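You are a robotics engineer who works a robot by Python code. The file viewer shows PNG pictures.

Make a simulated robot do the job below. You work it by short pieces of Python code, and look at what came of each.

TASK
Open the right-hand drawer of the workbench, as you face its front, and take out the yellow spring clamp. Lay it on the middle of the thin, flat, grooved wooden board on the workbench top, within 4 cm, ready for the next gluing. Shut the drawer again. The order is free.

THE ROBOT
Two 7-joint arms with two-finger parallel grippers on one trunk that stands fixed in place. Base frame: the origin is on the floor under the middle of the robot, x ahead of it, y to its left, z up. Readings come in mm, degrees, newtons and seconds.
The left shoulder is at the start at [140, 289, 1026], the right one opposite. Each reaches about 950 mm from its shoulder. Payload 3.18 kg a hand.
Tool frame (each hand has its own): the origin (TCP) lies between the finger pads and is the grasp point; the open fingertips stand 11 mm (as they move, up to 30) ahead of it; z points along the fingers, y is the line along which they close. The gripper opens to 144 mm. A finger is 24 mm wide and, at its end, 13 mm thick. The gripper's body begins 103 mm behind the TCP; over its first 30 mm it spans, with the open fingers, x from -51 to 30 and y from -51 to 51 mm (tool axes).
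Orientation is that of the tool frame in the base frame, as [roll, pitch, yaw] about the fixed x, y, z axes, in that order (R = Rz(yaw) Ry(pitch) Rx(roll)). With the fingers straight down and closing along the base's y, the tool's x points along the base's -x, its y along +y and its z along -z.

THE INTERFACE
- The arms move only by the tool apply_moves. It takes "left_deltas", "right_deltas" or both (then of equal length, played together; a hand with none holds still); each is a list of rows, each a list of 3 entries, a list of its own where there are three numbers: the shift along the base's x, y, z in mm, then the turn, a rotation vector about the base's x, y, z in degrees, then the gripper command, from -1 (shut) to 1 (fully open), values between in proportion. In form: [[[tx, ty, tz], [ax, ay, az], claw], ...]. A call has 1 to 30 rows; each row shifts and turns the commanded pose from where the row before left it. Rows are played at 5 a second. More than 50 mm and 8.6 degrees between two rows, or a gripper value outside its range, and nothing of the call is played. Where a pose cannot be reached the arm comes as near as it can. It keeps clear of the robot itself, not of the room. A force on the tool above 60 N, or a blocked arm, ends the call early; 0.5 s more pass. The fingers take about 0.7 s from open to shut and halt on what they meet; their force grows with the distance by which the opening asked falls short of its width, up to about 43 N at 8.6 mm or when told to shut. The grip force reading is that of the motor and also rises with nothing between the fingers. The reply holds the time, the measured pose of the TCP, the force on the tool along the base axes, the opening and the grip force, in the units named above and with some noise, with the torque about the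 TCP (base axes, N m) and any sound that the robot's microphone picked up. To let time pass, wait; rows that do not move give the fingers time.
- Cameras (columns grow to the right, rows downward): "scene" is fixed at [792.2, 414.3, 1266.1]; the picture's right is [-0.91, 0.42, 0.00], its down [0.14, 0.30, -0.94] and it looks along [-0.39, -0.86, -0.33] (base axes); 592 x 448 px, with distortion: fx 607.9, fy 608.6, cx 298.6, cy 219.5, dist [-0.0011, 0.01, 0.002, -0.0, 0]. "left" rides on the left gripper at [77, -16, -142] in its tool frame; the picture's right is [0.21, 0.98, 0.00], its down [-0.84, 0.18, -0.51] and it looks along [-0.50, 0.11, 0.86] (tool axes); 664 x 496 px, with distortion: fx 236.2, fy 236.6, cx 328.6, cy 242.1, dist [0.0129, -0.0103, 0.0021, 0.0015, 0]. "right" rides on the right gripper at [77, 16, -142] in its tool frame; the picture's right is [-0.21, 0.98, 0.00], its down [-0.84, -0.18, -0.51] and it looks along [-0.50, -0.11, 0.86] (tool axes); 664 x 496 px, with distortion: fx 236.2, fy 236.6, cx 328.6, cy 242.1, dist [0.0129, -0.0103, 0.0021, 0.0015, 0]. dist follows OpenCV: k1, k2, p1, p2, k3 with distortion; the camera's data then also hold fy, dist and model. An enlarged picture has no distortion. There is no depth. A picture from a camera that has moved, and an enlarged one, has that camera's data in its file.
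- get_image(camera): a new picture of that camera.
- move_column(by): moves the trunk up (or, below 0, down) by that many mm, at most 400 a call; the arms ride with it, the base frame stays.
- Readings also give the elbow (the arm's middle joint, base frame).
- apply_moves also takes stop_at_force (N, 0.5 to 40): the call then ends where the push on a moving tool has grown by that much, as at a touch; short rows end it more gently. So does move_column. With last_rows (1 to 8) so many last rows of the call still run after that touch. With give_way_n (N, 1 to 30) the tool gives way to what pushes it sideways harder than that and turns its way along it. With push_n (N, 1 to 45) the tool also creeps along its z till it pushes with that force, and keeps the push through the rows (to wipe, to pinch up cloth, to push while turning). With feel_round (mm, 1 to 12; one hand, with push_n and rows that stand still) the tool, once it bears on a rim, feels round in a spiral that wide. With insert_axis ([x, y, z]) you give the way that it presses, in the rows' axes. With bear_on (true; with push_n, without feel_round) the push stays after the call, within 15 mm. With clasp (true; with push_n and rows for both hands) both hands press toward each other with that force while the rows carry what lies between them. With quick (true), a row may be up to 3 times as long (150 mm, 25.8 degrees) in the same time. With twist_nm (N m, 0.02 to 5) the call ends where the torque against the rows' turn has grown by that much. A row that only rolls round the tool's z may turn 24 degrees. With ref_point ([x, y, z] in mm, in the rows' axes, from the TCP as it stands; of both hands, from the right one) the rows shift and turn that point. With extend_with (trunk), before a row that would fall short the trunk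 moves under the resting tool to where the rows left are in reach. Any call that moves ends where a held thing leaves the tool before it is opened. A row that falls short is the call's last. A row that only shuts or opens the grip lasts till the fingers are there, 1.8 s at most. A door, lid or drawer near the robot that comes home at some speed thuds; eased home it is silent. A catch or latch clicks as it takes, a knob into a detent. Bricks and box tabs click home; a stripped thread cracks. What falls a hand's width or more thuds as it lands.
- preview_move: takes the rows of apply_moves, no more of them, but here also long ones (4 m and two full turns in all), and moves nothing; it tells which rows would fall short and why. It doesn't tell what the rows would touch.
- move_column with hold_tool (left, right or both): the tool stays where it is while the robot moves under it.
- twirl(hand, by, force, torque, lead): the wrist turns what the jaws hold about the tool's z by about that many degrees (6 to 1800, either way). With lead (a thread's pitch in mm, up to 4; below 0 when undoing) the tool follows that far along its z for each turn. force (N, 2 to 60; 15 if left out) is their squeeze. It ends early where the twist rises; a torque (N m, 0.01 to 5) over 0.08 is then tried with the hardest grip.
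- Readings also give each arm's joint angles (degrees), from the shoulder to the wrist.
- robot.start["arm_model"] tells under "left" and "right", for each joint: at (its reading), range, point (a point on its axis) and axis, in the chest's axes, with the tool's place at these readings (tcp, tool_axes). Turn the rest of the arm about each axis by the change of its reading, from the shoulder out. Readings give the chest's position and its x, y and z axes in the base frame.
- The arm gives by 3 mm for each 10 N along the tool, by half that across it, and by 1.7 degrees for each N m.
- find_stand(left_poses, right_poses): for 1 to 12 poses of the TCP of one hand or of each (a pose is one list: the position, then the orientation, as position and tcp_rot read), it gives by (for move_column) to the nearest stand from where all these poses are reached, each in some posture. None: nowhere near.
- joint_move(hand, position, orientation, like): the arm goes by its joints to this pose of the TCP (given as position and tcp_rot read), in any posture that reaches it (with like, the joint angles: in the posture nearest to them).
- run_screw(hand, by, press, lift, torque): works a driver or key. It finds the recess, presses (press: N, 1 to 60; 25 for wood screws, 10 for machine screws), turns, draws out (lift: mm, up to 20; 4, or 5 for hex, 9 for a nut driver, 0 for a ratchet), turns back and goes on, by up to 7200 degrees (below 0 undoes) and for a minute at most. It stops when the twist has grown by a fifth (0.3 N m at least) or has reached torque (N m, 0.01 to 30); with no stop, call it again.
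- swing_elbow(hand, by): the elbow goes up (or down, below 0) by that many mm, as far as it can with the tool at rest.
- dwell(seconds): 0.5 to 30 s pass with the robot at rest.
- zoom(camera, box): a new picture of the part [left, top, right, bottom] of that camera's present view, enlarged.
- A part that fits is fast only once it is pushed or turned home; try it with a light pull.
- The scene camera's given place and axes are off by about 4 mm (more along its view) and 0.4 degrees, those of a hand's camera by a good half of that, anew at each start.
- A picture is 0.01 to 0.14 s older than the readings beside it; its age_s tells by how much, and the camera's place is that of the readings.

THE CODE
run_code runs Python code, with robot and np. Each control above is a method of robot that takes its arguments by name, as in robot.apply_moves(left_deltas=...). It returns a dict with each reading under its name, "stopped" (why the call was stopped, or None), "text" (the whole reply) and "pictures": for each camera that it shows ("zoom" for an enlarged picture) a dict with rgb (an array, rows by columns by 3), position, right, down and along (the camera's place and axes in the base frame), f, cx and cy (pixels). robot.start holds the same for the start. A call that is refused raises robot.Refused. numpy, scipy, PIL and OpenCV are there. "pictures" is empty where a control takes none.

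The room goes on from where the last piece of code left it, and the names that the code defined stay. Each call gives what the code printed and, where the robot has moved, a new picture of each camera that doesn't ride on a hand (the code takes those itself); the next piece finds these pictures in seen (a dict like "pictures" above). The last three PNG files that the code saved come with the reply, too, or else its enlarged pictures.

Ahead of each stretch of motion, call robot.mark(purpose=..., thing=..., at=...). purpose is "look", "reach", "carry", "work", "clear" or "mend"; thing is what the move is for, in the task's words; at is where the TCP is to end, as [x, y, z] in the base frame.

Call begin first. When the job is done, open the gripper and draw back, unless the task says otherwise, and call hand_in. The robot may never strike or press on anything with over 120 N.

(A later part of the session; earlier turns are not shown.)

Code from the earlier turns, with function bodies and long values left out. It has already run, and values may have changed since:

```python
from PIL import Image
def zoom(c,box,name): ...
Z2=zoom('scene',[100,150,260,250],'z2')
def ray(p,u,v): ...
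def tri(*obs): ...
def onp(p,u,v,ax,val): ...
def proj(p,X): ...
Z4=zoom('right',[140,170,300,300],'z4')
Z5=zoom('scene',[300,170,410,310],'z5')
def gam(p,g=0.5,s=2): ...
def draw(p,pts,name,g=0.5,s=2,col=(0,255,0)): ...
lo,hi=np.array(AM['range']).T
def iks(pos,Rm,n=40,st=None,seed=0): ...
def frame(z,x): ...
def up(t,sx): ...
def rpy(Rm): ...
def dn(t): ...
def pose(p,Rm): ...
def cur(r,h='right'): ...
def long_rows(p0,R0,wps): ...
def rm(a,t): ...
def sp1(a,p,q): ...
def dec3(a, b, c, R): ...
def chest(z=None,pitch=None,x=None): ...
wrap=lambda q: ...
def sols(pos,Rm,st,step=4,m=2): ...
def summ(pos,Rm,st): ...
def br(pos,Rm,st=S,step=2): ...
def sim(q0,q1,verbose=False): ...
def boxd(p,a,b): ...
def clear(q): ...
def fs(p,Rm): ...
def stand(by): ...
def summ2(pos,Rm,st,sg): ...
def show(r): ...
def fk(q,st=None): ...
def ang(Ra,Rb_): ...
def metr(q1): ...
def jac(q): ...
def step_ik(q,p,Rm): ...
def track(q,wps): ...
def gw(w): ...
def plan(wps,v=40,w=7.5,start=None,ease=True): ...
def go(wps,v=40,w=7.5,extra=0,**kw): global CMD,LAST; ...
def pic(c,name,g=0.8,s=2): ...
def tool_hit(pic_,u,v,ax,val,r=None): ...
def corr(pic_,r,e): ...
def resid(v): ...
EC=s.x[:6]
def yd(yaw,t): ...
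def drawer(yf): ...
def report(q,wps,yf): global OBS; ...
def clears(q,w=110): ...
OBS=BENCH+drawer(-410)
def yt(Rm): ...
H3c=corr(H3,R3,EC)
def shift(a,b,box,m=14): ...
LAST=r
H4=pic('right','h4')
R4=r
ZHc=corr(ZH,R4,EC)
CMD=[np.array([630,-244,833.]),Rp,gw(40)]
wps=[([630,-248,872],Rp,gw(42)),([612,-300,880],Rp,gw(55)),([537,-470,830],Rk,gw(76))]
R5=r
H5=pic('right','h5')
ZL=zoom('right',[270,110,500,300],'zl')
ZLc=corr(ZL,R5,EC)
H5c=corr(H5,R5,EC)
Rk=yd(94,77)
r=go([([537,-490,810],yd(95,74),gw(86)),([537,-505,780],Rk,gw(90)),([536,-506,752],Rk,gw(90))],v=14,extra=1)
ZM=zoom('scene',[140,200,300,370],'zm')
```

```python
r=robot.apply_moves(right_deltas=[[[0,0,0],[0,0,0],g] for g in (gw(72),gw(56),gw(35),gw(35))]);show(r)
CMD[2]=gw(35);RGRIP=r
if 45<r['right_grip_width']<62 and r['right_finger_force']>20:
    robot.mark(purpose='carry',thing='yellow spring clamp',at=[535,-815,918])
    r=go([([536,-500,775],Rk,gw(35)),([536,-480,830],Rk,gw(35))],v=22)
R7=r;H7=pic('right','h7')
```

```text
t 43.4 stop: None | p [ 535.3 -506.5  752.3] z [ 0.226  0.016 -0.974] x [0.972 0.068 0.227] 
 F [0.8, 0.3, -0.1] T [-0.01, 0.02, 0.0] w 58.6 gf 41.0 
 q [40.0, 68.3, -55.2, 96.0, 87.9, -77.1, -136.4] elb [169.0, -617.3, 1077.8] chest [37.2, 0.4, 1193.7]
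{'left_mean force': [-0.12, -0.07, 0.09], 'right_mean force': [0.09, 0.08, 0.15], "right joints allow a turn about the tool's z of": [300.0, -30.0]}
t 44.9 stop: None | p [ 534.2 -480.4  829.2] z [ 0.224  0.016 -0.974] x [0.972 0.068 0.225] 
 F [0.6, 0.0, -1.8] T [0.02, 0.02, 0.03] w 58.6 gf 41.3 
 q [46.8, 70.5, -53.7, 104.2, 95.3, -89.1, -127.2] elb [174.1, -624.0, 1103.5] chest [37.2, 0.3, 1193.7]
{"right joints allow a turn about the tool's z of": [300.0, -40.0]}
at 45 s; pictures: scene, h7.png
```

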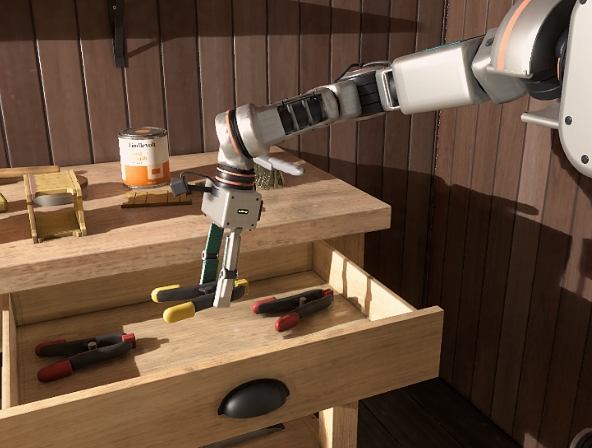

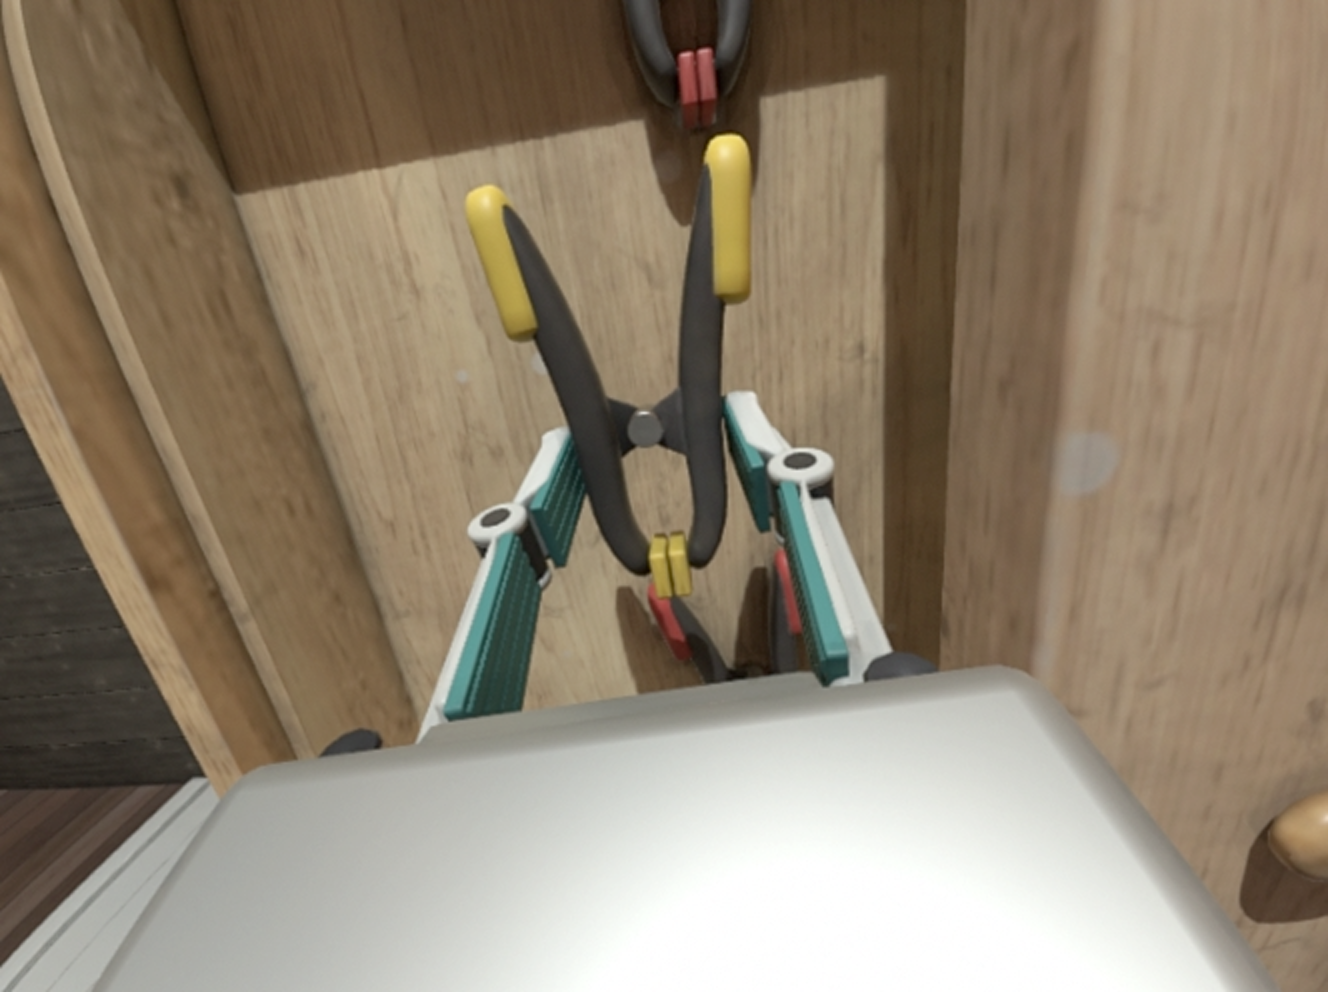

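```python
Rq=yd(75,77)
wps=[([536,-480,900],Rk,gw(35)),([536,-520,950],yd(92,77),gw(35)),([536,-590,968],yd(88,77),gw(35)),([535,-790,965],Rq,gw(35))]
report(np.array(LAST['right_joint angles']),wps+[([535,-820,918],Rq)],-248)
pr=robot.preview_move(right_deltas=long_rows(CMD[0],CMD[1],wps+[([535,-825,918],Rq,0)]))['text'];print(pr)
if 'every row' in pr:
    r=go(wps,v=30);R8=r;H8=pic('right','h8')
```

```text
[ 536 -480  900] [  54   72  -52  107  104  -99 -123] err 0.7 elb [ 175. -628. 1126.] clr [ 12. 168. 107. 119.]
[ 536 -520  950] [  58   75  -50  104  112 -105 -124] err 0.7 elb [ 165. -634. 1147.] clr [ 17. 225. 135. 137.]
[ 536 -590  968] [  59   78  -48   95  114 -106 -131] err 0.7 elb [ 150. -640. 1159.] clr [ 42. 240. 155. 158.]
[ 535 -790  965] [  64   73  -45   57  108 -107 -152] err 0.7 elb [ 181. -630. 1154.] clr [ 35. 179. 154. 152.]
[ 535 -820  918] [  62   69  -44   46  104 -100 -163] err 0.7 elb [ 199. -621. 1140.] clr [  5. 124. 131. 134.]
every row is in reach
t 48.5 stop: None | p [ 534.6 -790.8  964.9] z [ 0.218 -0.061 -0.974] x [ 0.942 -0.249  0.227] 
 F [0.3, 0.5, -0.5] T [0.01, 0.02, 0.01] w 58.6 gf 41.5 
 q [63.0, 72.6, -42.3, 57.2, 107.5, -107.6, -151.4] elb [183.6, -628.0, 1152.7] chest [37.2, 0.3, 1193.7]
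{"right joints allow a turn about the tool's z of": [320.0, -20.0]}
at 49 s; pictures: scene, h8.png
```

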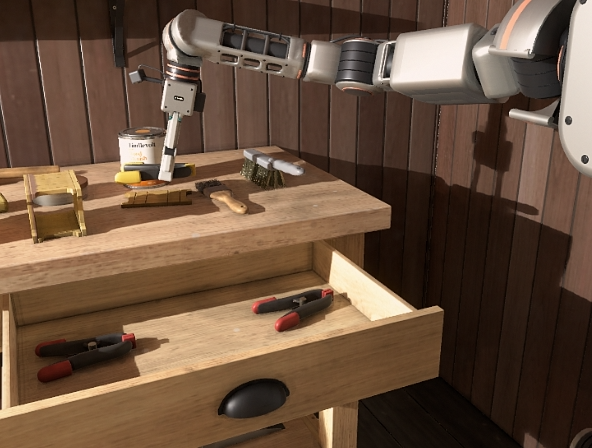

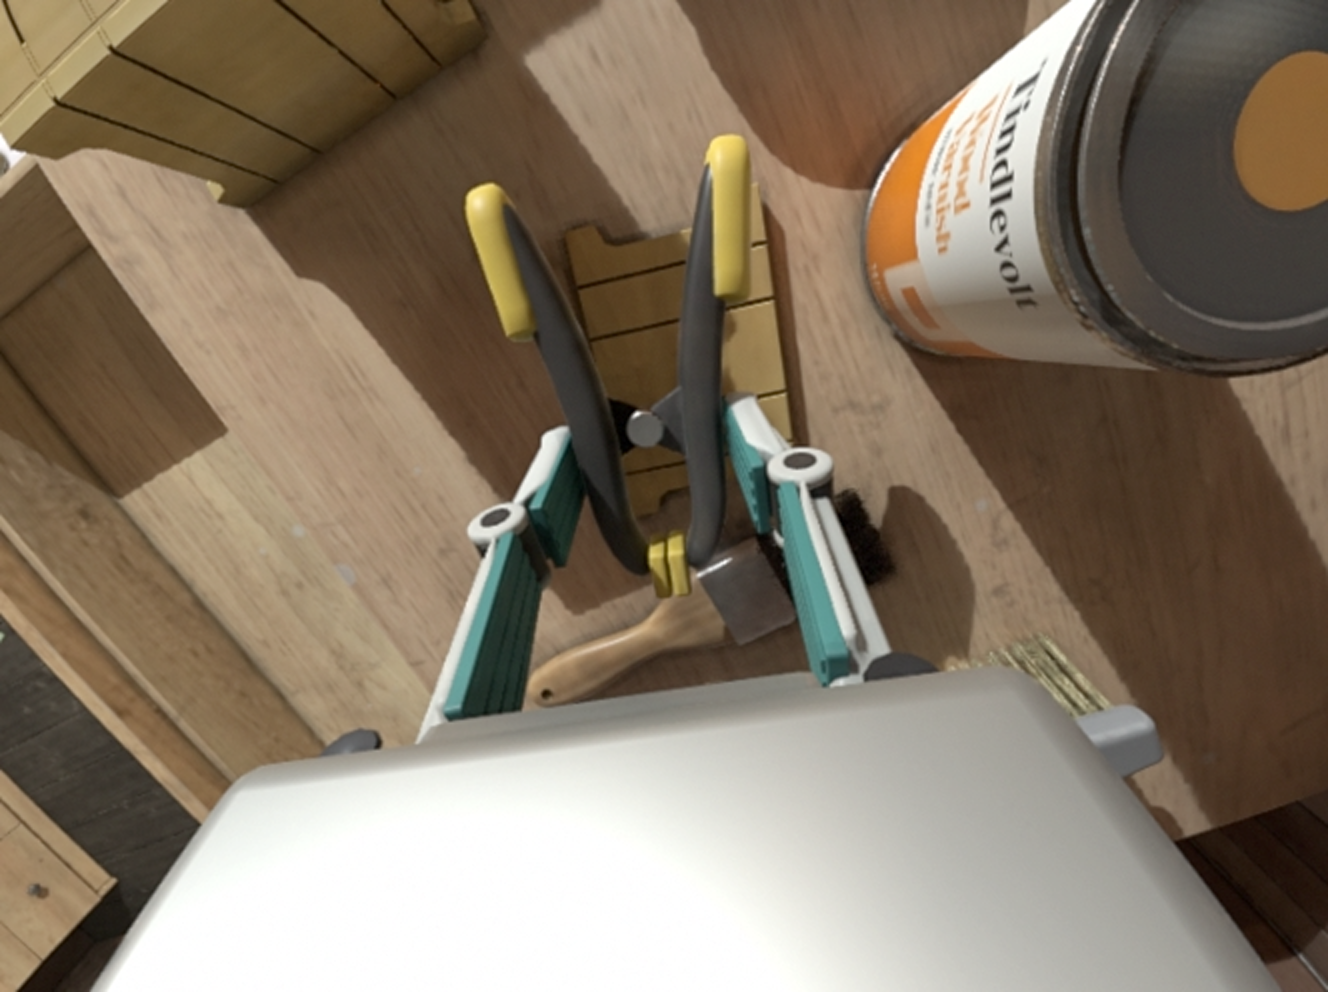

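```python
H8c=corr(H8,R8,EC);Z4c=corr(Z4,robot.start,EC)
ZN=zoom('right',[250,60,440,290],'zn');ZNc=corr(ZN,R8,EC);Image.fromarray(gam(ZN,0.7)).save('zn.png')
print('near +x',tri((H8c,283.5,115),(Z4c,405,463)))
print('brush hole',tri((H8c,273,347),(Z4c,487,105)))
for z in (880,884):
    c=[onp(H8c,283.5,115,2,z),onp(H8c,379,92,2,z),onp(Z4c,207,262,2,z),onp(Z4c,372,264,2,z),onp(Z4c,405,463,2,z)];print(z,c,(c[0]+c[2])/2)
print('tin base',onp(H8c,433,120,2,875),'tin top rim',onp(H8c,520,100,2,990))
```

```text
zn (498, 664, 3) {'position': array([ 571.3, -817.8, 1120.6]), 'right': array([-0.4494, -0.8922, -0.0447]), 'down': array([-0.8569,  0.4164,  0.3038]), 'along': array([-0.2525,  0.1748, -0.9516]), 'f': 511.6, 'cx': 297.2, 'cy': 394.5, 'age_s': 0.028}
near +x (array([ 632.7, -795. ,  883.2]), [1.3, 1.3])
brush hole (array([ 422.3, -660.4,  890.8]), [1.7, 1.7])
880 [array([ 634.7, -793.9,  880. ]), array([ 611.2, -878.4,  880. ]), array([ 475.9, -846.1,  880. ]), array([ 496.3, -758.7,  880. ]), array([ 633.8, -797.6,  880. ])] [ 555.3 -820.   880. ]
884 [array([ 633.6, -794.3,  884. ]), array([ 610.5, -877.4,  884. ]), array([ 474.3, -843. ,  884. ]), array([ 494.6, -756.4,  884. ]), array([ 630.7, -794.9,  884. ])] [ 553.95 -818.65  884.  ]
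tin base [ 568.4 -914.3  875. ] tin top rim [ 558.3 -908.   990. ]
at 49 s; pictures: zn.png
```

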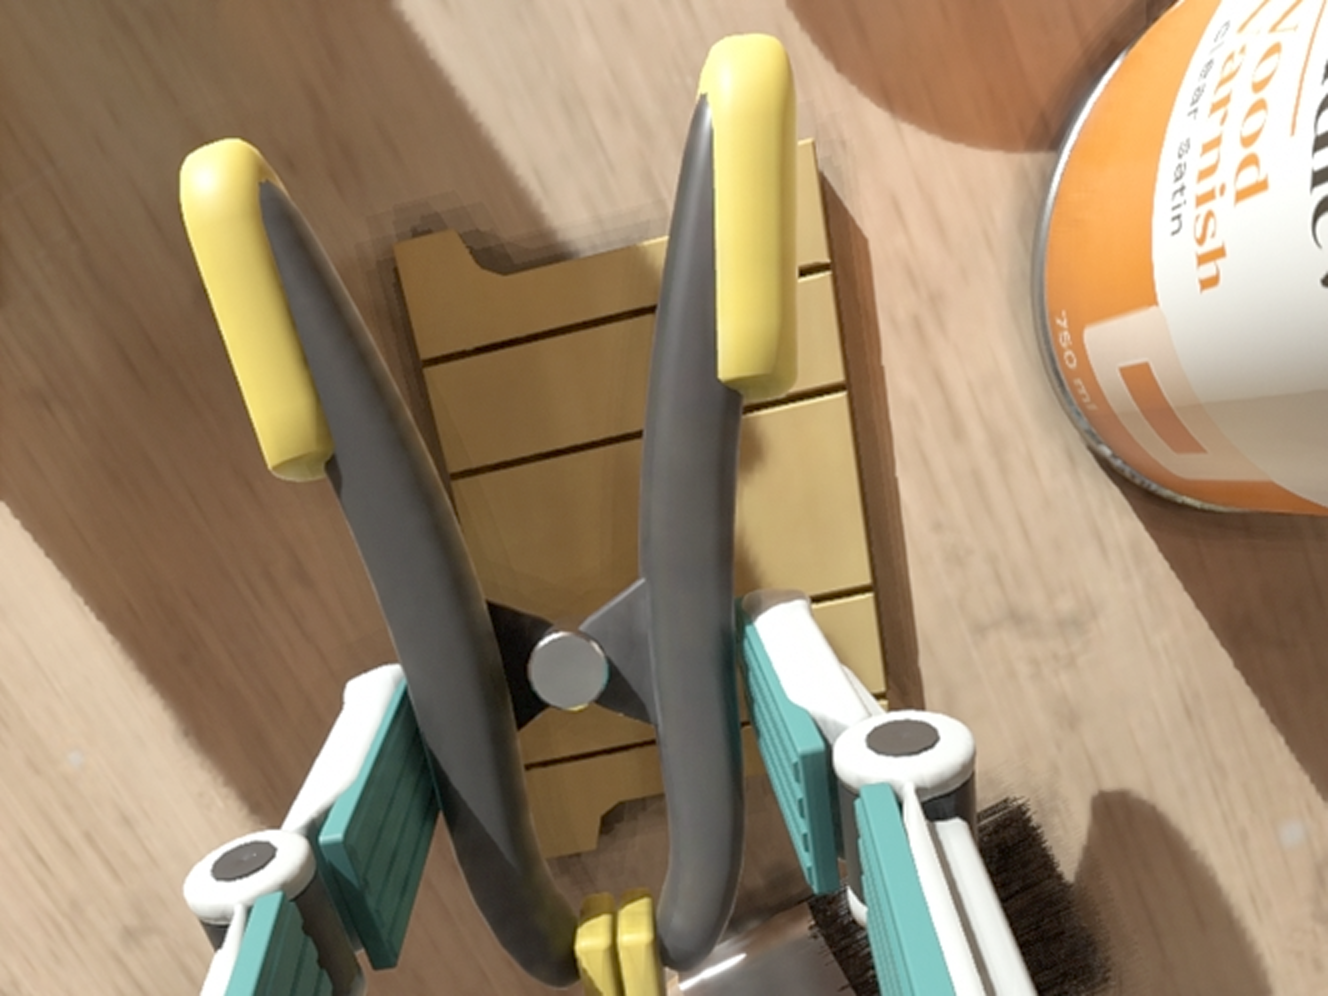

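```python
r=go([([534,-811,938],Rq,gw(35)),([534,-813.5,926],Rq,gw(35))],v=14)
r=robot.apply_moves(right_deltas=[[[0,0,-2],[0,0,0],gw(35)]]*8,stop_at_force=3);show(r);LAST=r;R9=r
ZO=zoom('scene',[100,140,240,245],'zo');Image.fromarray(gam(ZO,0.7)).save('zo.png')
```

```text
t 50.0 stop: None | p [ 533.7 -814.3  926.8] z [ 0.219 -0.06  -0.974] x [ 0.941 -0.25   0.227] 
 F [-0.3, 0.5, -1.5] T [0.0, 0.02, 0.0] w 58.6 gf 41.4 
 q [60.9, 70.1, -41.6, 49.3, 103.9, -101.7, -159.8] elb [191.8, -622.8, 1137.7] chest [37.3, 0.3, 1193.7]
{"right joints allow a turn about the tool's z of": [330.0, -10.0]}
t 51.8 stop: stopped in row 6 (right hand): the force on the tool changed by as much as was asked; the commanded pose now lies on the row's line, as far along as the tool got | p [ 534.1 -813.8  919.9] z [ 0.219 -0.06  -0.974] x [ 0.941 -0.25   0.227] 
 F [0.3, 0.2, -0.8] T [0.04, 0.03, 0.01] w 58.6 gf 40.8 
 q [60.0, 69.9, -41.5, 49.2, 103.7, -100.6, -160.4] elb [192.3, -621.8, 1138.5] chest [37.1, 0.4, 1193.6]
{"right joints allow a turn about the tool's z of": [330.0, -10.0], 'stopped in row 6 (right hand)': "the force on the tool changed by as much as was asked; the commanded pose now lies on the row's line, as far along as the tool got"}
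zo (450, 592, 3) {'position': array([ 792.2,  414.3, 1266.1]), 'right': array([-0.9085,  0.4179,  0.    ]), 'down': array([ 0.1374,  0.2987, -0.9444]), 'along': array([-0.3946, -0.858 , -0.3288]), 'f': 2568.4, 'cx': 839.5, 'cy': 339.5, 'age_s': 0.046}
at 52 s; pictures: scene, zo.png
```

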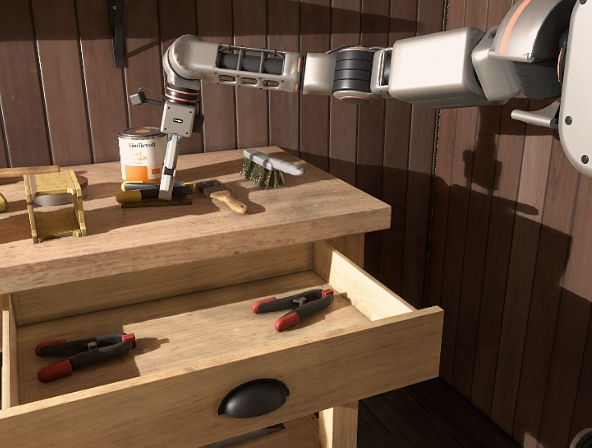

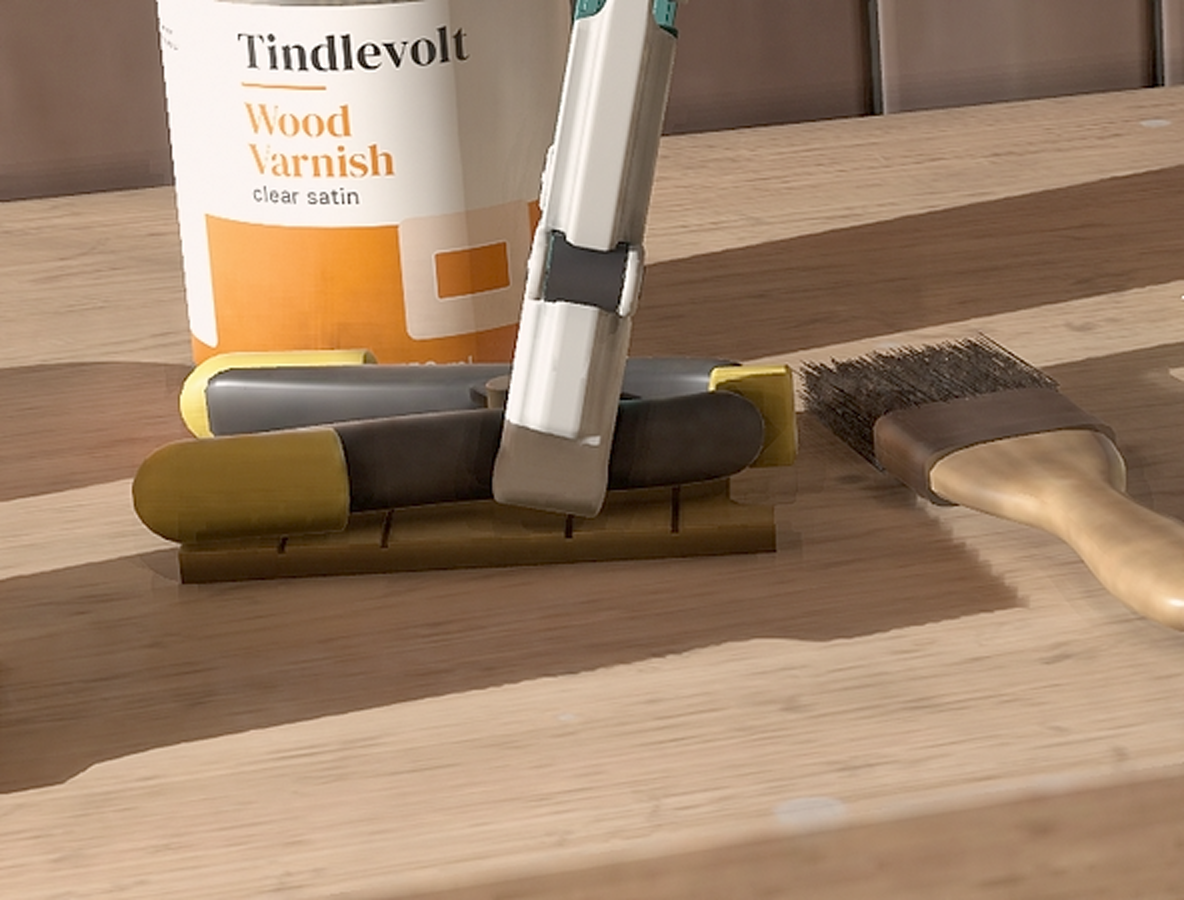

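```python
BENCH=[([115,-1230,827],[1700,-578,876]),([690,-850,876],[900,-620,990]),([505,-1020,876],[615,-910,1000]),([275,-960,876],[325,-655,952])]
def drawer(yf):return [([246,yf-18,709],[868,yf,827]),([250,-700,709],[266,yf,815]),([848,-700,709],[864,yf,815])]
def bodypts():
    P_=[[x,y,z] for x in (-51,30) for y in (-51,0,51) for z in (-103,-133,-165)]+[[x,y,z] for x in (60,100) for y in (0,32) for z in (-135,-172)]
    P_+=[[x,y,z] for x in (-15,15) for y,z in ((-24,-28),(24,-28),(-36,-70),(36,-70),(-44,-100),(44,-100))]
    return np.array(P_,float)
BP=bodypts();TIP=np.array([[x,y,29.] for x in (-12,12) for y in (-13,13)])
def tcp_for(xc,yf,zc,Rm):
    t=TIP@Rm.T;c=Rm@[0,0,29.];return np.array([xc-c[0],yf-t[:,1].min(),zc-c[2]])
def evalpush(xc,zc0,zc1,o0,o1,ya=-200,verbose=False):
    global OBS
    q=np.array(LAST['right_joint angles']);R0_=yd(*o0)
    p0=tcp_for(xc,-230,zc0,R0_)
    pre=[([534,-810,975],Rq),([550,-560,965],yd(75,75)),(p0+[0,10,85],R0_),(p0,R0_)]
    OBS=BENCH+drawer(-248);qs,e=track(q,pre);c=np.min([clears(x,0)[1:] for x in qs[::2]],0);q=qs[-1];hb=1e9;mq=np.min(np.minimum(qs-lo,hi-qs),0)
    if verbose:print(q.round(),fk(q)[2][3].round())
    for s in np.linspace(0,1,9)[1:]:
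        yf=-230+(-636+230)*s;Rm=yd(*(np.array(o0)+(np.array(o1)-np.array(o0))*s));p=tcp_for(xc,yf,zc0+(zc1-zc0)*s,Rm)
        OBS=BENCH+drawer(yf);qs,e2=track(q,[(p,Rm)]);q=qs[-1];e=max(e,e2);c=np.minimum(c,clears(q,0)[1:]);mq=np.minimum(mq,np.minimum(q-lo,hi-q))
        hb=min(hb,min(boxd(p+Rm@b,*OBS[0]) for b in BP))
        if verbose:print(round(yf),q.round(),fk(q)[2][3].round())
    return round(e,1),c.round().tolist(),round(hb),mq.round().astype(int).tolist(),q.round().astype(int).tolist()
for xc in (470,650):
    for o0,o1 in [((60,60),(20,25)),((45,45),(20,28)),((30,35),(30,25)),((25,28),(25,28)),((35,25),(35,25)),((60,45),(30,20)),((45,60),(10,35))]:
        print(xc,o0,o1,evalpush(xc,780,760,o0,o1))
```

```text
470 (60, 60) (20, 25) (np.float64(0.7), [130.0, 71.0, 65.0], 21, [98, 58, 56, 10, 53, 18, 13], [48, 64, -91, 108, 52, -129, -1])
470 (45, 45) (20, 28) (np.float64(0.7), [125.0, 90.0, 92.0], 17, [82, 42, 35, 10, 43, 6, 13], [67, 64, -112, 109, 58, -123, 3])
470 (30, 35) (30, 25) (np.float64(0.7), [113.0, 85.0, 100.0], 14, [74, 27, 14, 12, 30, 4, 13], [78, 63, -133, 113, 47, -117, 5])
470 (25, 28) (25, 28) (np.float64(0.7), [117.0, 93.0, 97.0], 13, [73, 20, 15, 13, 24, 3, 13], [80, 62, -130, 112, 54, -116, 4])
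470 (35, 25) (35, 25) (np.float64(0.7), [101.0, 80.0, 89.0], 12, [72, 18, 2, 9, 29, 2, 13], [86, 62, -145, 114, 42, -112, 6])
470 (60, 45) (30, 20) (np.float64(0.7), [120.0, 68.0, 74.0], 22, [91, 50, 33, 5, 53, 2, 13], [61, 64, -114, 110, 42, -124, 3])
470 (45, 60) (10, 35) (np.float64(0.7), [122.0, 85.0, 81.0], 16, [90, 53, 53, 13, 49, 19, 13], [58, 64, -93, 105, 68, -126, -1])
650 (60, 60) (20, 25) (np.float64(0.7), [130.0, 89.0, 86.0], 21, [103, 50, 69, 34, 53, 36, 13], [53, 43, -78, 72, 39, -108, -31])
650 (45, 45) (20, 28) (np.float64(0.7), [125.0, 97.0, 98.0], 17, [103, 42, 58, 30, 53, 16, 13], [60, 45, -89, 73, 47, -105, -28])
650 (30, 35) (30, 25) (np.float64(0.7), [113.0, 91.0, 100.0], 14, [95, 31, 41, 29, 53, 3, 13], [68, 49, -106, 81, 42, -98, -25])
650 (25, 28) (25, 28) (np.float64(0.7), [117.0, 103.0, 99.0], 13, [91, 25, 38, 29, 53, 2, 13], [72, 47, -109, 78, 51, -99, -24])
650 (35, 25) (35, 25) (np.float64(0.7), [102.0, 86.0, 91.0], 12, [93, 29, 27, 26, 53, 2, 13], [76, 50, -120, 84, 41, -92, -21])
650 (60, 45) (30, 20) (np.float64(0.7), [120.0, 72.0, 73.0], 22, [103, 48, 63, 27, 53, 30, 13], [52, 48, -84, 79, 29, -102, -30])
650 (45, 60) (10, 35) (np.float64(0.7), [122.0, 110.0, 105.0], 16, [99, 45, 66, 35, 53, 29, 13], [61, 41, -81, 64, 56, -109, -30])
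at 52 s; pictures: none, as the robot has not moved
```

```python
for o0,o1 in [((55,55),(12,20)),((55,55),(15,15)),((50,50),(10,18))]:
    print(o0,o1,evalpush(650,775,757,o0,o1))
print(evalpush(650,775,757,(52,52),(12,19),verbose=True))
```

```text
(55, 55) (12, 20) (np.float64(0.7), [146.0, 107.0, 98.0], 35, [103, 48, 65, 32, 53, 31, 13], [56, 35, -82, 58, 42, -113, -23])
(55, 55) (15, 15) (np.float64(0.7), [147.0, 102.0, 95.0], 41, [103, 48, 62, 32, 53, 31, 13], [55, 35, -85, 59, 37, -113, -21])
(50, 50) (10, 18) (np.float64(0.7), [150.0, 106.0, 98.0], 38, [103, 45, 60, 31, 53, 25, 13], [58, 33, -87, 54, 45, -114, -21])
[  60.   23.  -78.   93.   65. -122.  -36.] [ 355. -405. 1015.]
-281 [  59.   27.  -79.   94.   63. -123.  -32.] [ 343. -427. 1013.]
-332 [  57.   31.  -79.   94.   60. -125.  -29.] [ 333. -447. 1012.]
-382 [  57.   33.  -80.   92.   57. -125.  -26.] [ 323. -462. 1013.]
-433 [  56.   35.  -80.   89.   55. -125.  -23.] [ 316. -474. 1014.]
-484 [  56.   37.  -81.   84.   52. -124.  -22.] [ 311. -482. 1015.]
-534 [  56.   38.  -82.   78.   49. -122.  -21.] [ 309. -485. 1015.]
-585 [  56.   37.  -83.   69.   46. -118.  -21.] [ 311. -482. 1016.]
-636 [  57.   35.  -85.   58.   43. -113.  -22.] [ 319. -471. 1014.]
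(np.float64(0.7), [147.0, 107.0, 98.0], 36, [103, 46, 62, 31, 53, 27, 13], [57, 35, -85, 58, 43, -113, -22])
at 52 s; pictures: none, as the robot has not moved
```

```python
CMD=[np.array([534,-813.6,920.]),Rq,gw(80)]
o0,o1=(52,52),(12,19);R0_=yd(*o0);pA=tcp_for(650,-232,775,R0_)
robot.mark(purpose='clear',thing='yellow spring clamp',at=[534,-808,975])
rows=[[[0,0,0],[0,0,0],gw(70)],[[0,0,0],[0,0,0],gw(80)]]+plan([([532,-813,950],Rq,gw(80)),([533,-795,978],Rq,gw(80))],18)
r=robot.apply_moves(right_deltas=rows);show(r);LAST=r;R10=r;CMD=[np.array([533,-795,978.]),Rq,gw(80)]
H9=pic('right','h9')
wps=[([555,-560,965],yd(72,74),gw(30)),(pA+[-5,-10,90],yd(54,55),-1),(pA+[0,6,45],R0_,-1),(pA,R0_,-1)]
rows=plan(wps,40);print(pA,len(rows),robot.preview_move(right_deltas=rows)['text'])
pE=tcp_for(650,-640,757,yd(*o1))
print(robot.preview_move(right_deltas=long_rows(CMD[0],CMD[1],wps+[(pE,yd(*o1),-1)]))['text'])
```

```text
t 54.1 stop: None | p [ 532.2 -796.9  978.9] z [ 0.219 -0.06  -0.974] x [ 0.941 -0.25   0.227] 
 F [-0.7, -0.5, -0.7] T [-0.01, -0.01, 0.02] w 79.9 gf 0.2 
 q [64.3, 72.1, -40.9, 55.9, 107.3, -110.4, -151.3] elb [184.0, -632.7, 1155.3] chest [37.1, 0.4, 1193.7]
{"right joints allow a turn about the tool's z of": [320.0, -20.0]}
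[ 635.93071197 -204.94195333  797.85231185] 19 every row is in reach
every row is in reach
at 54 s; pictures: scene, h9.png
```

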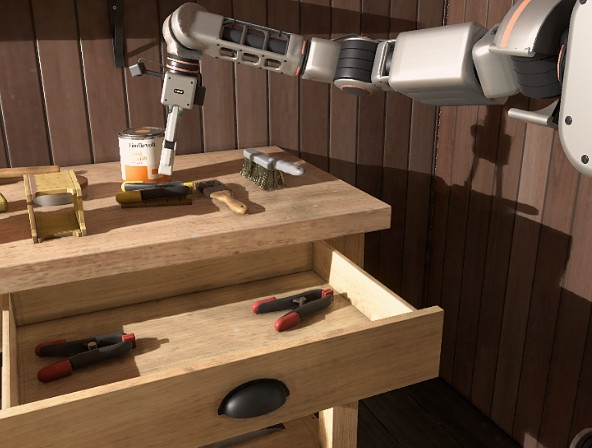

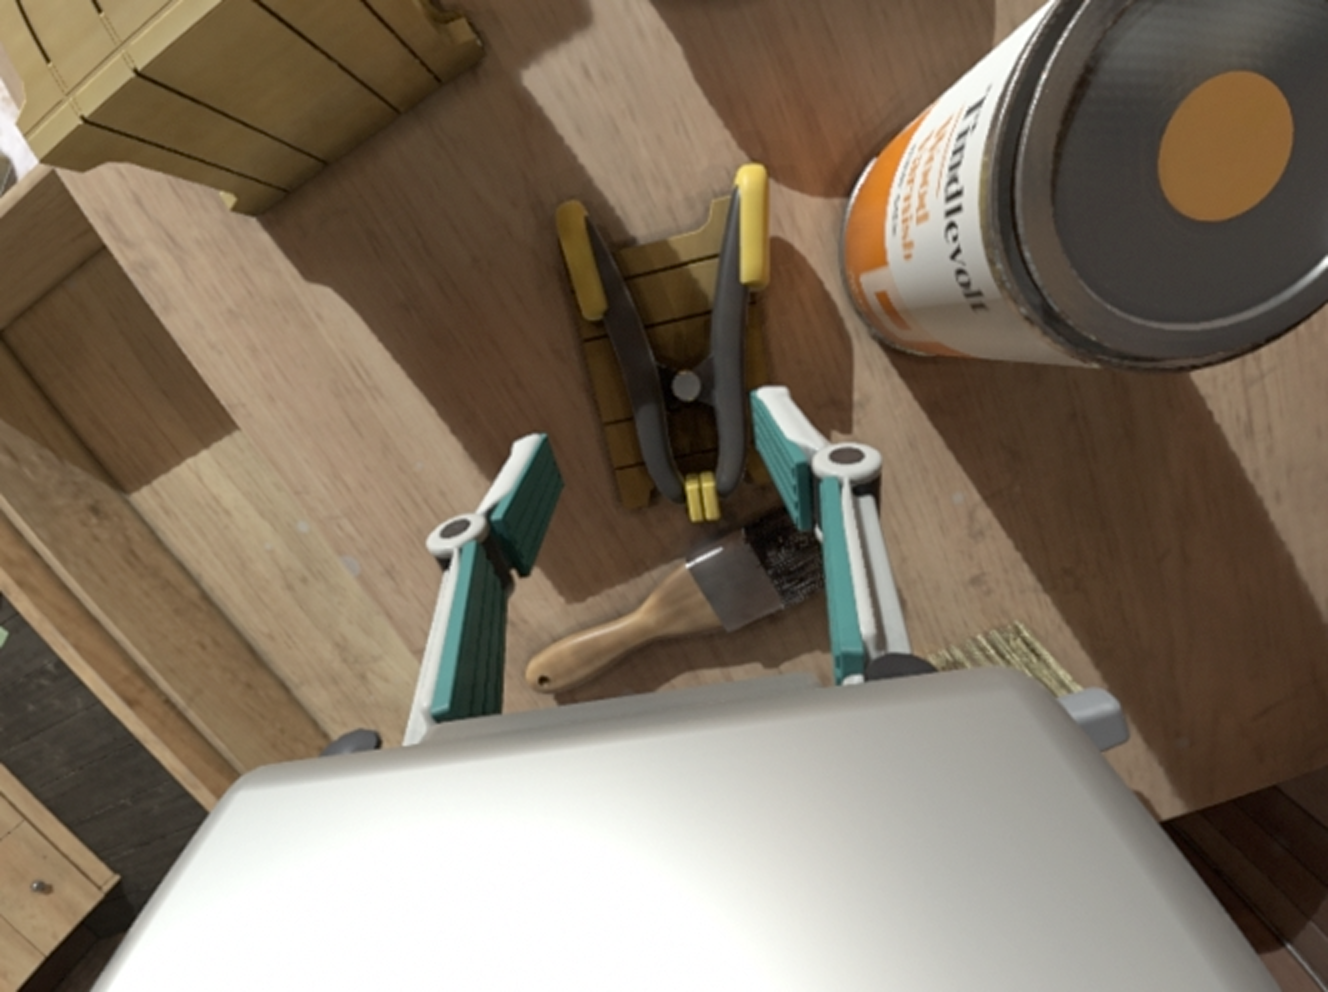

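```python
H9c=corr(H9,R10,EC)
a=onp(H9c,351,258,2,903);b=onp(H9c,286,102,2,898);c=onp(H9c,376,84,2,898);print(a,b,c,'centre',(a+(b+c)/2)/2,'pivot',onp(H9c,343,192.5,2,906))
robot.mark(purpose='reach',thing='right-hand drawer of the workbench',at=pA.round().tolist())
r=go(wps,v=40);R11=r;H10=pic('right','h10')
```

```text
[ 483.2 -796.3  903. ] [ 639.9 -807.4  898. ] [ 615.7 -883.   898. ] centre [ 555.5  -820.75  900.5 ] pivot [ 547.  -818.2  906. ]
t 58.5 stop: None | p [ 637.5 -204.8  797.6] z [ 0.487 -0.379 -0.787] x [ 0.619 -0.486  0.617] 
 F [0.0, 0.0, -0.9] T [-0.01, 0.02, 0.04] w 0.2 gf 33.7 
 q [60.1, 23.6, -78.7, 92.5, 65.4, -121.0, -36.5] elb [356.2, -402.1, 1016.6] chest [37.1, 0.4, 1194.1]
{"right joints allow a turn about the tool's z of": [250.0, -140.0]}
at 58 s; pictures: scene, h10.png
```

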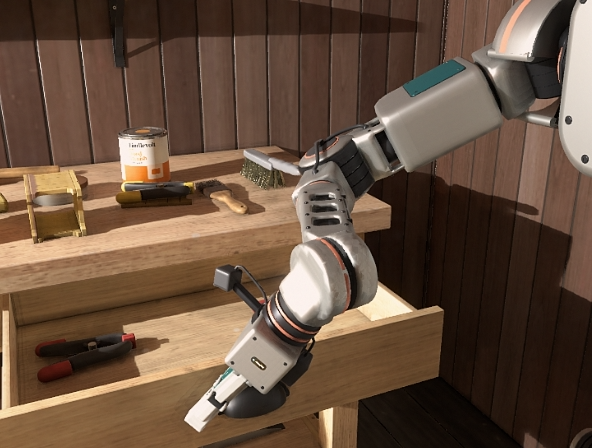

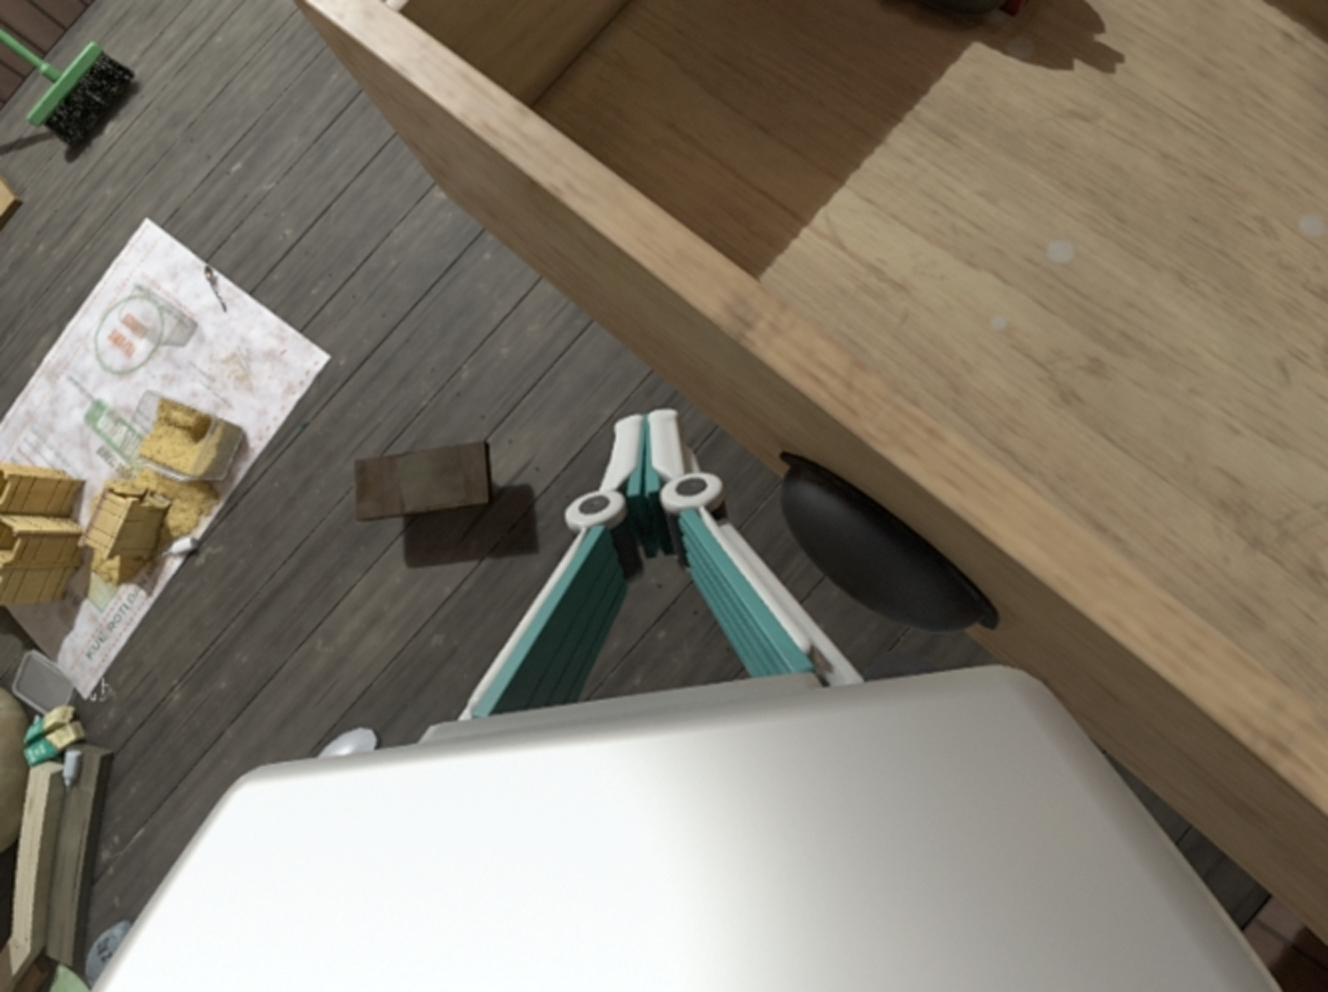

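```python
ds=np.array([6,6,6,9,13,17]+[20]*14+[17,13,9,6,4],float);ys=-232-np.cumsum(ds);print(len(ds),ys[-1])
wp=[]
for yf in ys:
    s=min(1,max(0,(-245-yf)/(-245-ys[-1])));Rm=yd(*(np.array(o0)+(np.array(o1)-np.array(o0))*s));wp.append((tcp_for(650,yf,775-15*s,Rm),Rm,-1))
rows=long_rows(CMD[0],CMD[1],wp)
pr=robot.preview_move(right_deltas=rows)['text'];print(pr)
if 'every row' in pr:
    robot.mark(purpose='work',thing='right-hand drawer of the workbench',at=tcp_for(650,-636,760,wp[-1][1]).round().tolist())
    r=robot.apply_moves(right_deltas=rows);show(r);LAST=r
    if not r['stopped']:
        r=robot.apply_moves(right_deltas=[[[0,-3,0],[0,0,0],-1]]*13,stop_at_force=10);show(r);LAST=r
    R12=r;H11=pic('right','h11')
```

```text
25 -618.0
every row is in reach
t 64.0 stop: None | p [ 644.3 -580.8  770.7] z [ 0.205 -0.922 -0.329] x [ 0.068 -0.322  0.944] 
 F [1.8, 4.6, 1.8] T [-0.03, -0.03, 0.06] w 0.2 gf 34.0 
 q [56.5, 34.0, -83.7, 59.7, 44.0, -116.8, -20.5] elb [321.4, -466.7, 1011.7] chest [37.2, 0.9, 1193.7]
{"right joints allow a turn about the tool's z of": [240.0, -160.0]}
t 66.6 stop: stopped in row 11 (right hand): the force on the tool changed by as much as was asked; the commanded pose now lies on the row's line, as far along as the tool got | p [ 643.8 -604.3  768.8] z [ 0.195 -0.925 -0.327] x [ 0.065 -0.321  0.945] 
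 F [-0.6, 0.8, 0.1] T [-0.04, 0.04, -0.01] w 0.2 gf 33.6 
 q [56.7, 35.0, -84.0, 57.7, 42.6, -113.2, -22.5] elb [316.7, -471.4, 1013.3] chest [37.1, 0.6, 1193.6]
{"right joints allow a turn about the tool's z of": [240.0, -160.0], 'heard': 'click', 'stopped in row 11 (right hand)': "the force on the tool changed by as much as was asked; the commanded pose now lies on the row's line, as far along as the tool got"}
at 67 s; pictures: scene, h11.png
```

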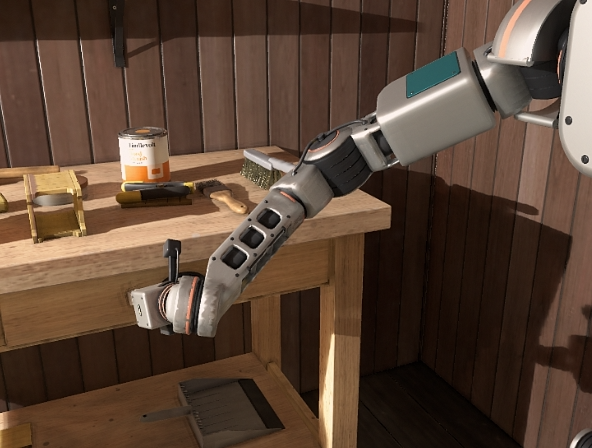

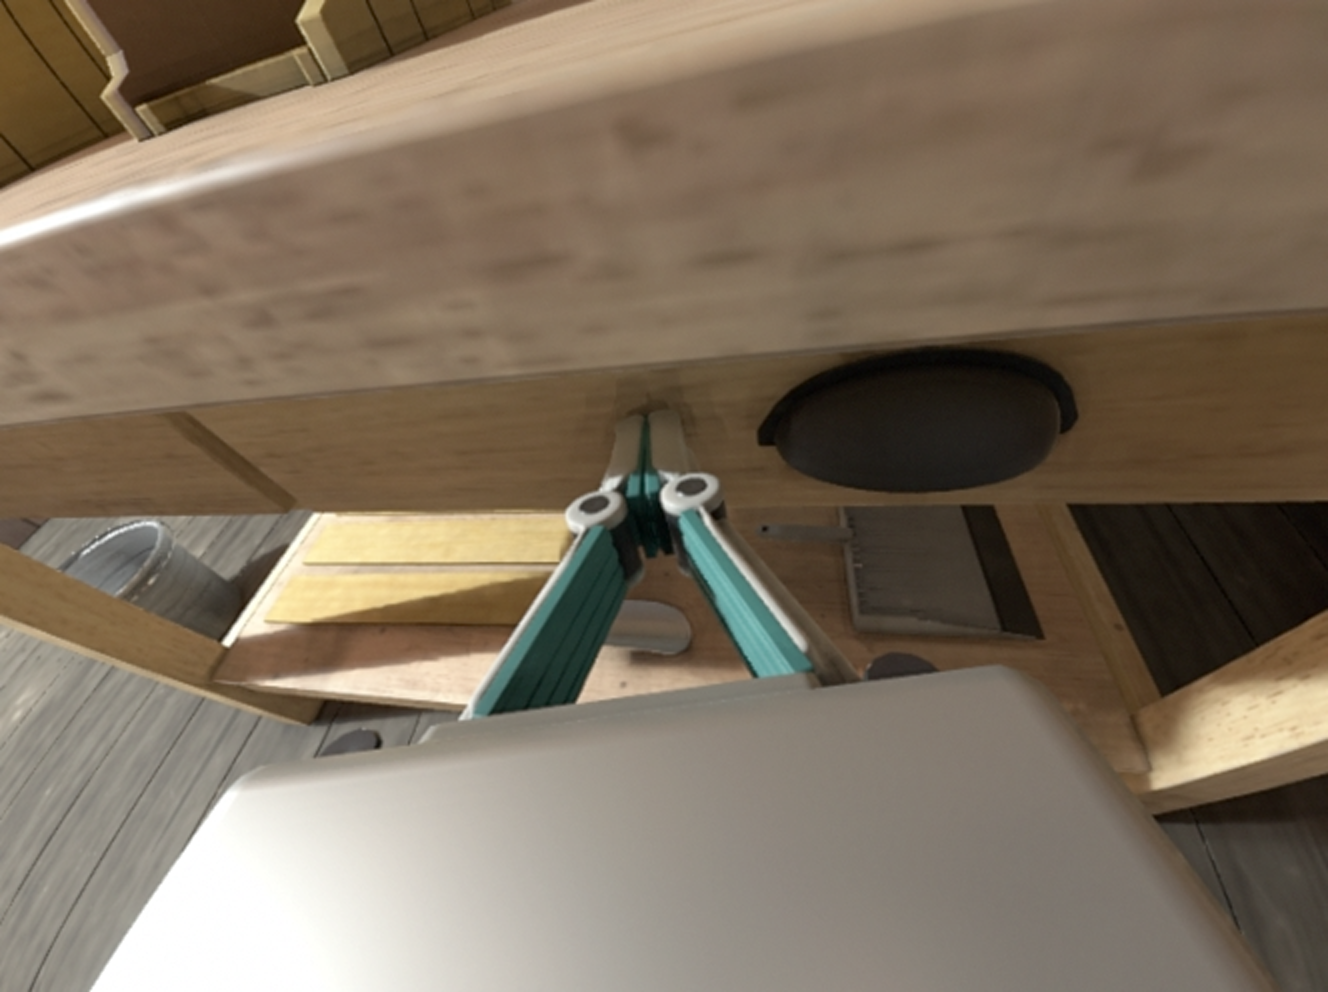

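```python
Z5b=zoom('scene',[300,170,410,310],'z5b')
print(shift(Z5['rgb'],Z5b['rgb'],[150,270,260,400]))
Image.fromarray(np.hstack([gam(Z5,0.7,1),gam(Z5b,0.7,1)])).save('cmp.png')
```

```text
z5b (450, 592, 3) {'position': array([ 792.2,  414.3, 1266.1]), 'right': array([-0.9085,  0.4179,  0.    ]), 'down': array([ 0.1374,  0.2987, -0.9444]), 'along': array([-0.3946, -0.858 , -0.3288]), 'f': 1958.7, 'cx': 114.1, 'cy': 159.3, 'age_s': 0.037}
(np.int64(0), np.int64(0), np.float32(0.99076295))
at 67 s; pictures: z5b.png, cmp.png
```

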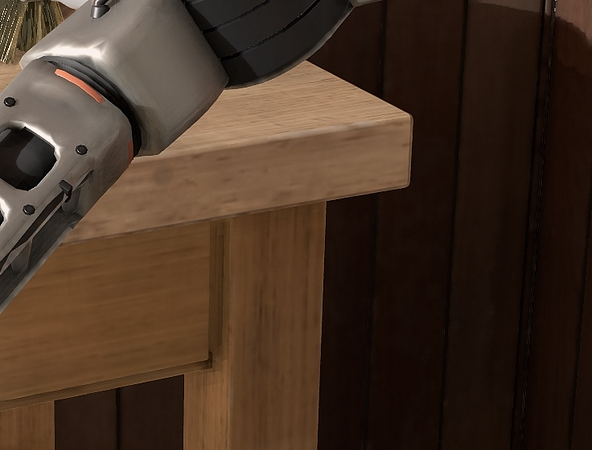

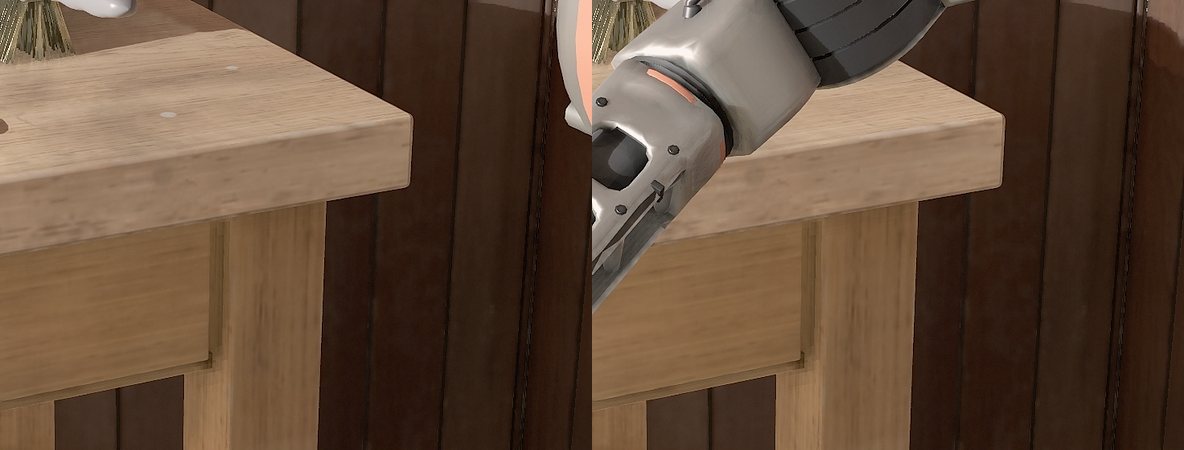

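```python
p,Rm=cur(LAST);CMD=[p,wp[-1][1],-1]
wps=[([642,-550,778],yd(15,22),gw(40)),([636,-460,805],yd(25,30),1),([634,-440,812],yd(27,32),1)]
rows=plan(wps,28);pr=robot.preview_move(right_deltas=rows)['text'];print(pr)
if 'every row' in pr:
    robot.mark(purpose='clear',thing='right-hand drawer of the workbench',at=[634,-440,812])
    r=go(wps,v=28,extra=1)
Z2b=zoom('scene',[100,150,260,250],'z2b');Z5c=zoom('scene',[300,170,410,310],'z5c')
print(shift(Z5['rgb'],Z5c['rgb'],[150,270,260,400]),shift(Z2['rgb'],Z2b['rgb'],[400,150,560,280]),shift(Z2['rgb'],Z2b['rgb'],[80,20,260,120]))
```

```text
every row is in reach
t 68.7 stop: None | p [ 635.5 -441.2  810.8] z [ 0.389 -0.756 -0.527] x [ 0.24  -0.469  0.85 ] 
 F [0.8, -0.5, -0.5] T [0.01, -0.03, 0.01] w 143.8 gf 0.2 
 q [54.8, 37.7, -75.7, 89.3, 55.2, -131.2, -21.3] elb [306.3, -489.2, 1013.8] chest [37.2, 0.4, 1193.6]
{"right joints allow a turn about the tool's z of": [270.0, -160.0]}
z2b (450, 592, 3) {'position': array([ 792.2,  414.3, 1266.1]), 'right': array([-0.9085,  0.4179,  0.    ]), 'down': array([ 0.1374,  0.2987, -0.9444]), 'along': array([-0.3946, -0.858 , -0.3288]), 'f': 2248.0, 'cx': 734.8, 'cy': 297.4, 'age_s': 0.064}
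z5c (450, 592, 3) {'position': array([ 792.2,  414.3, 1266.1]), 'right': array([-0.9085,  0.4179,  0.    ]), 'down': array([ 0.1374,  0.2987, -0.9444]), 'along': array([-0.3946, -0.858 , -0.3288]), 'f': 1958.7, 'cx': 114.1, 'cy': 159.3, 'age_s': 0.064}
(np.int64(0), np.int64(0), np.float32(0.99006087)) (np.int64(0), np.int64(0), np.float32(0.99866056)) (np.int64(0), np.int64(0), np.float32(0.99606156))
at 69 s; pictures: scene, z2b.png, z5c.png
```

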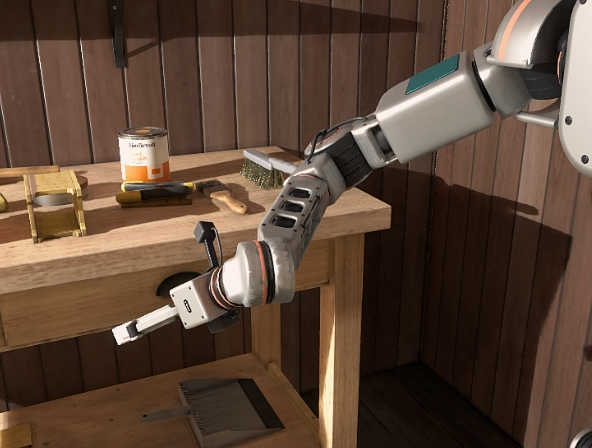

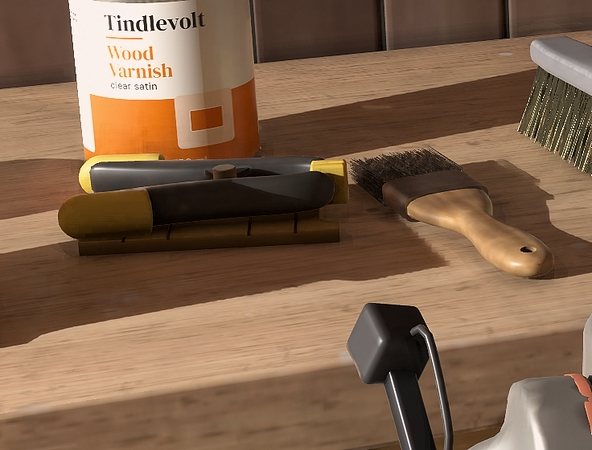

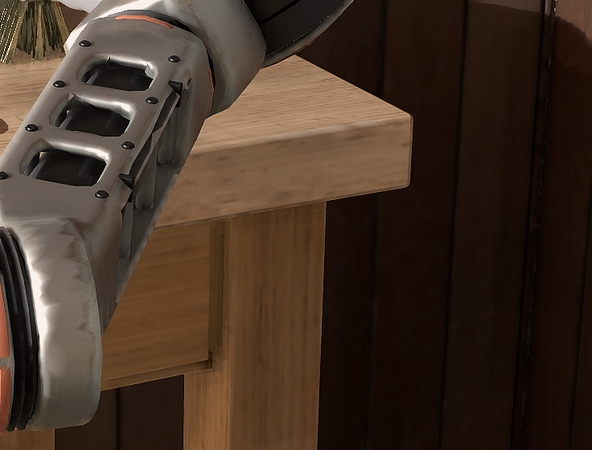

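Request:
hand_in()

```text
Handed in.
```

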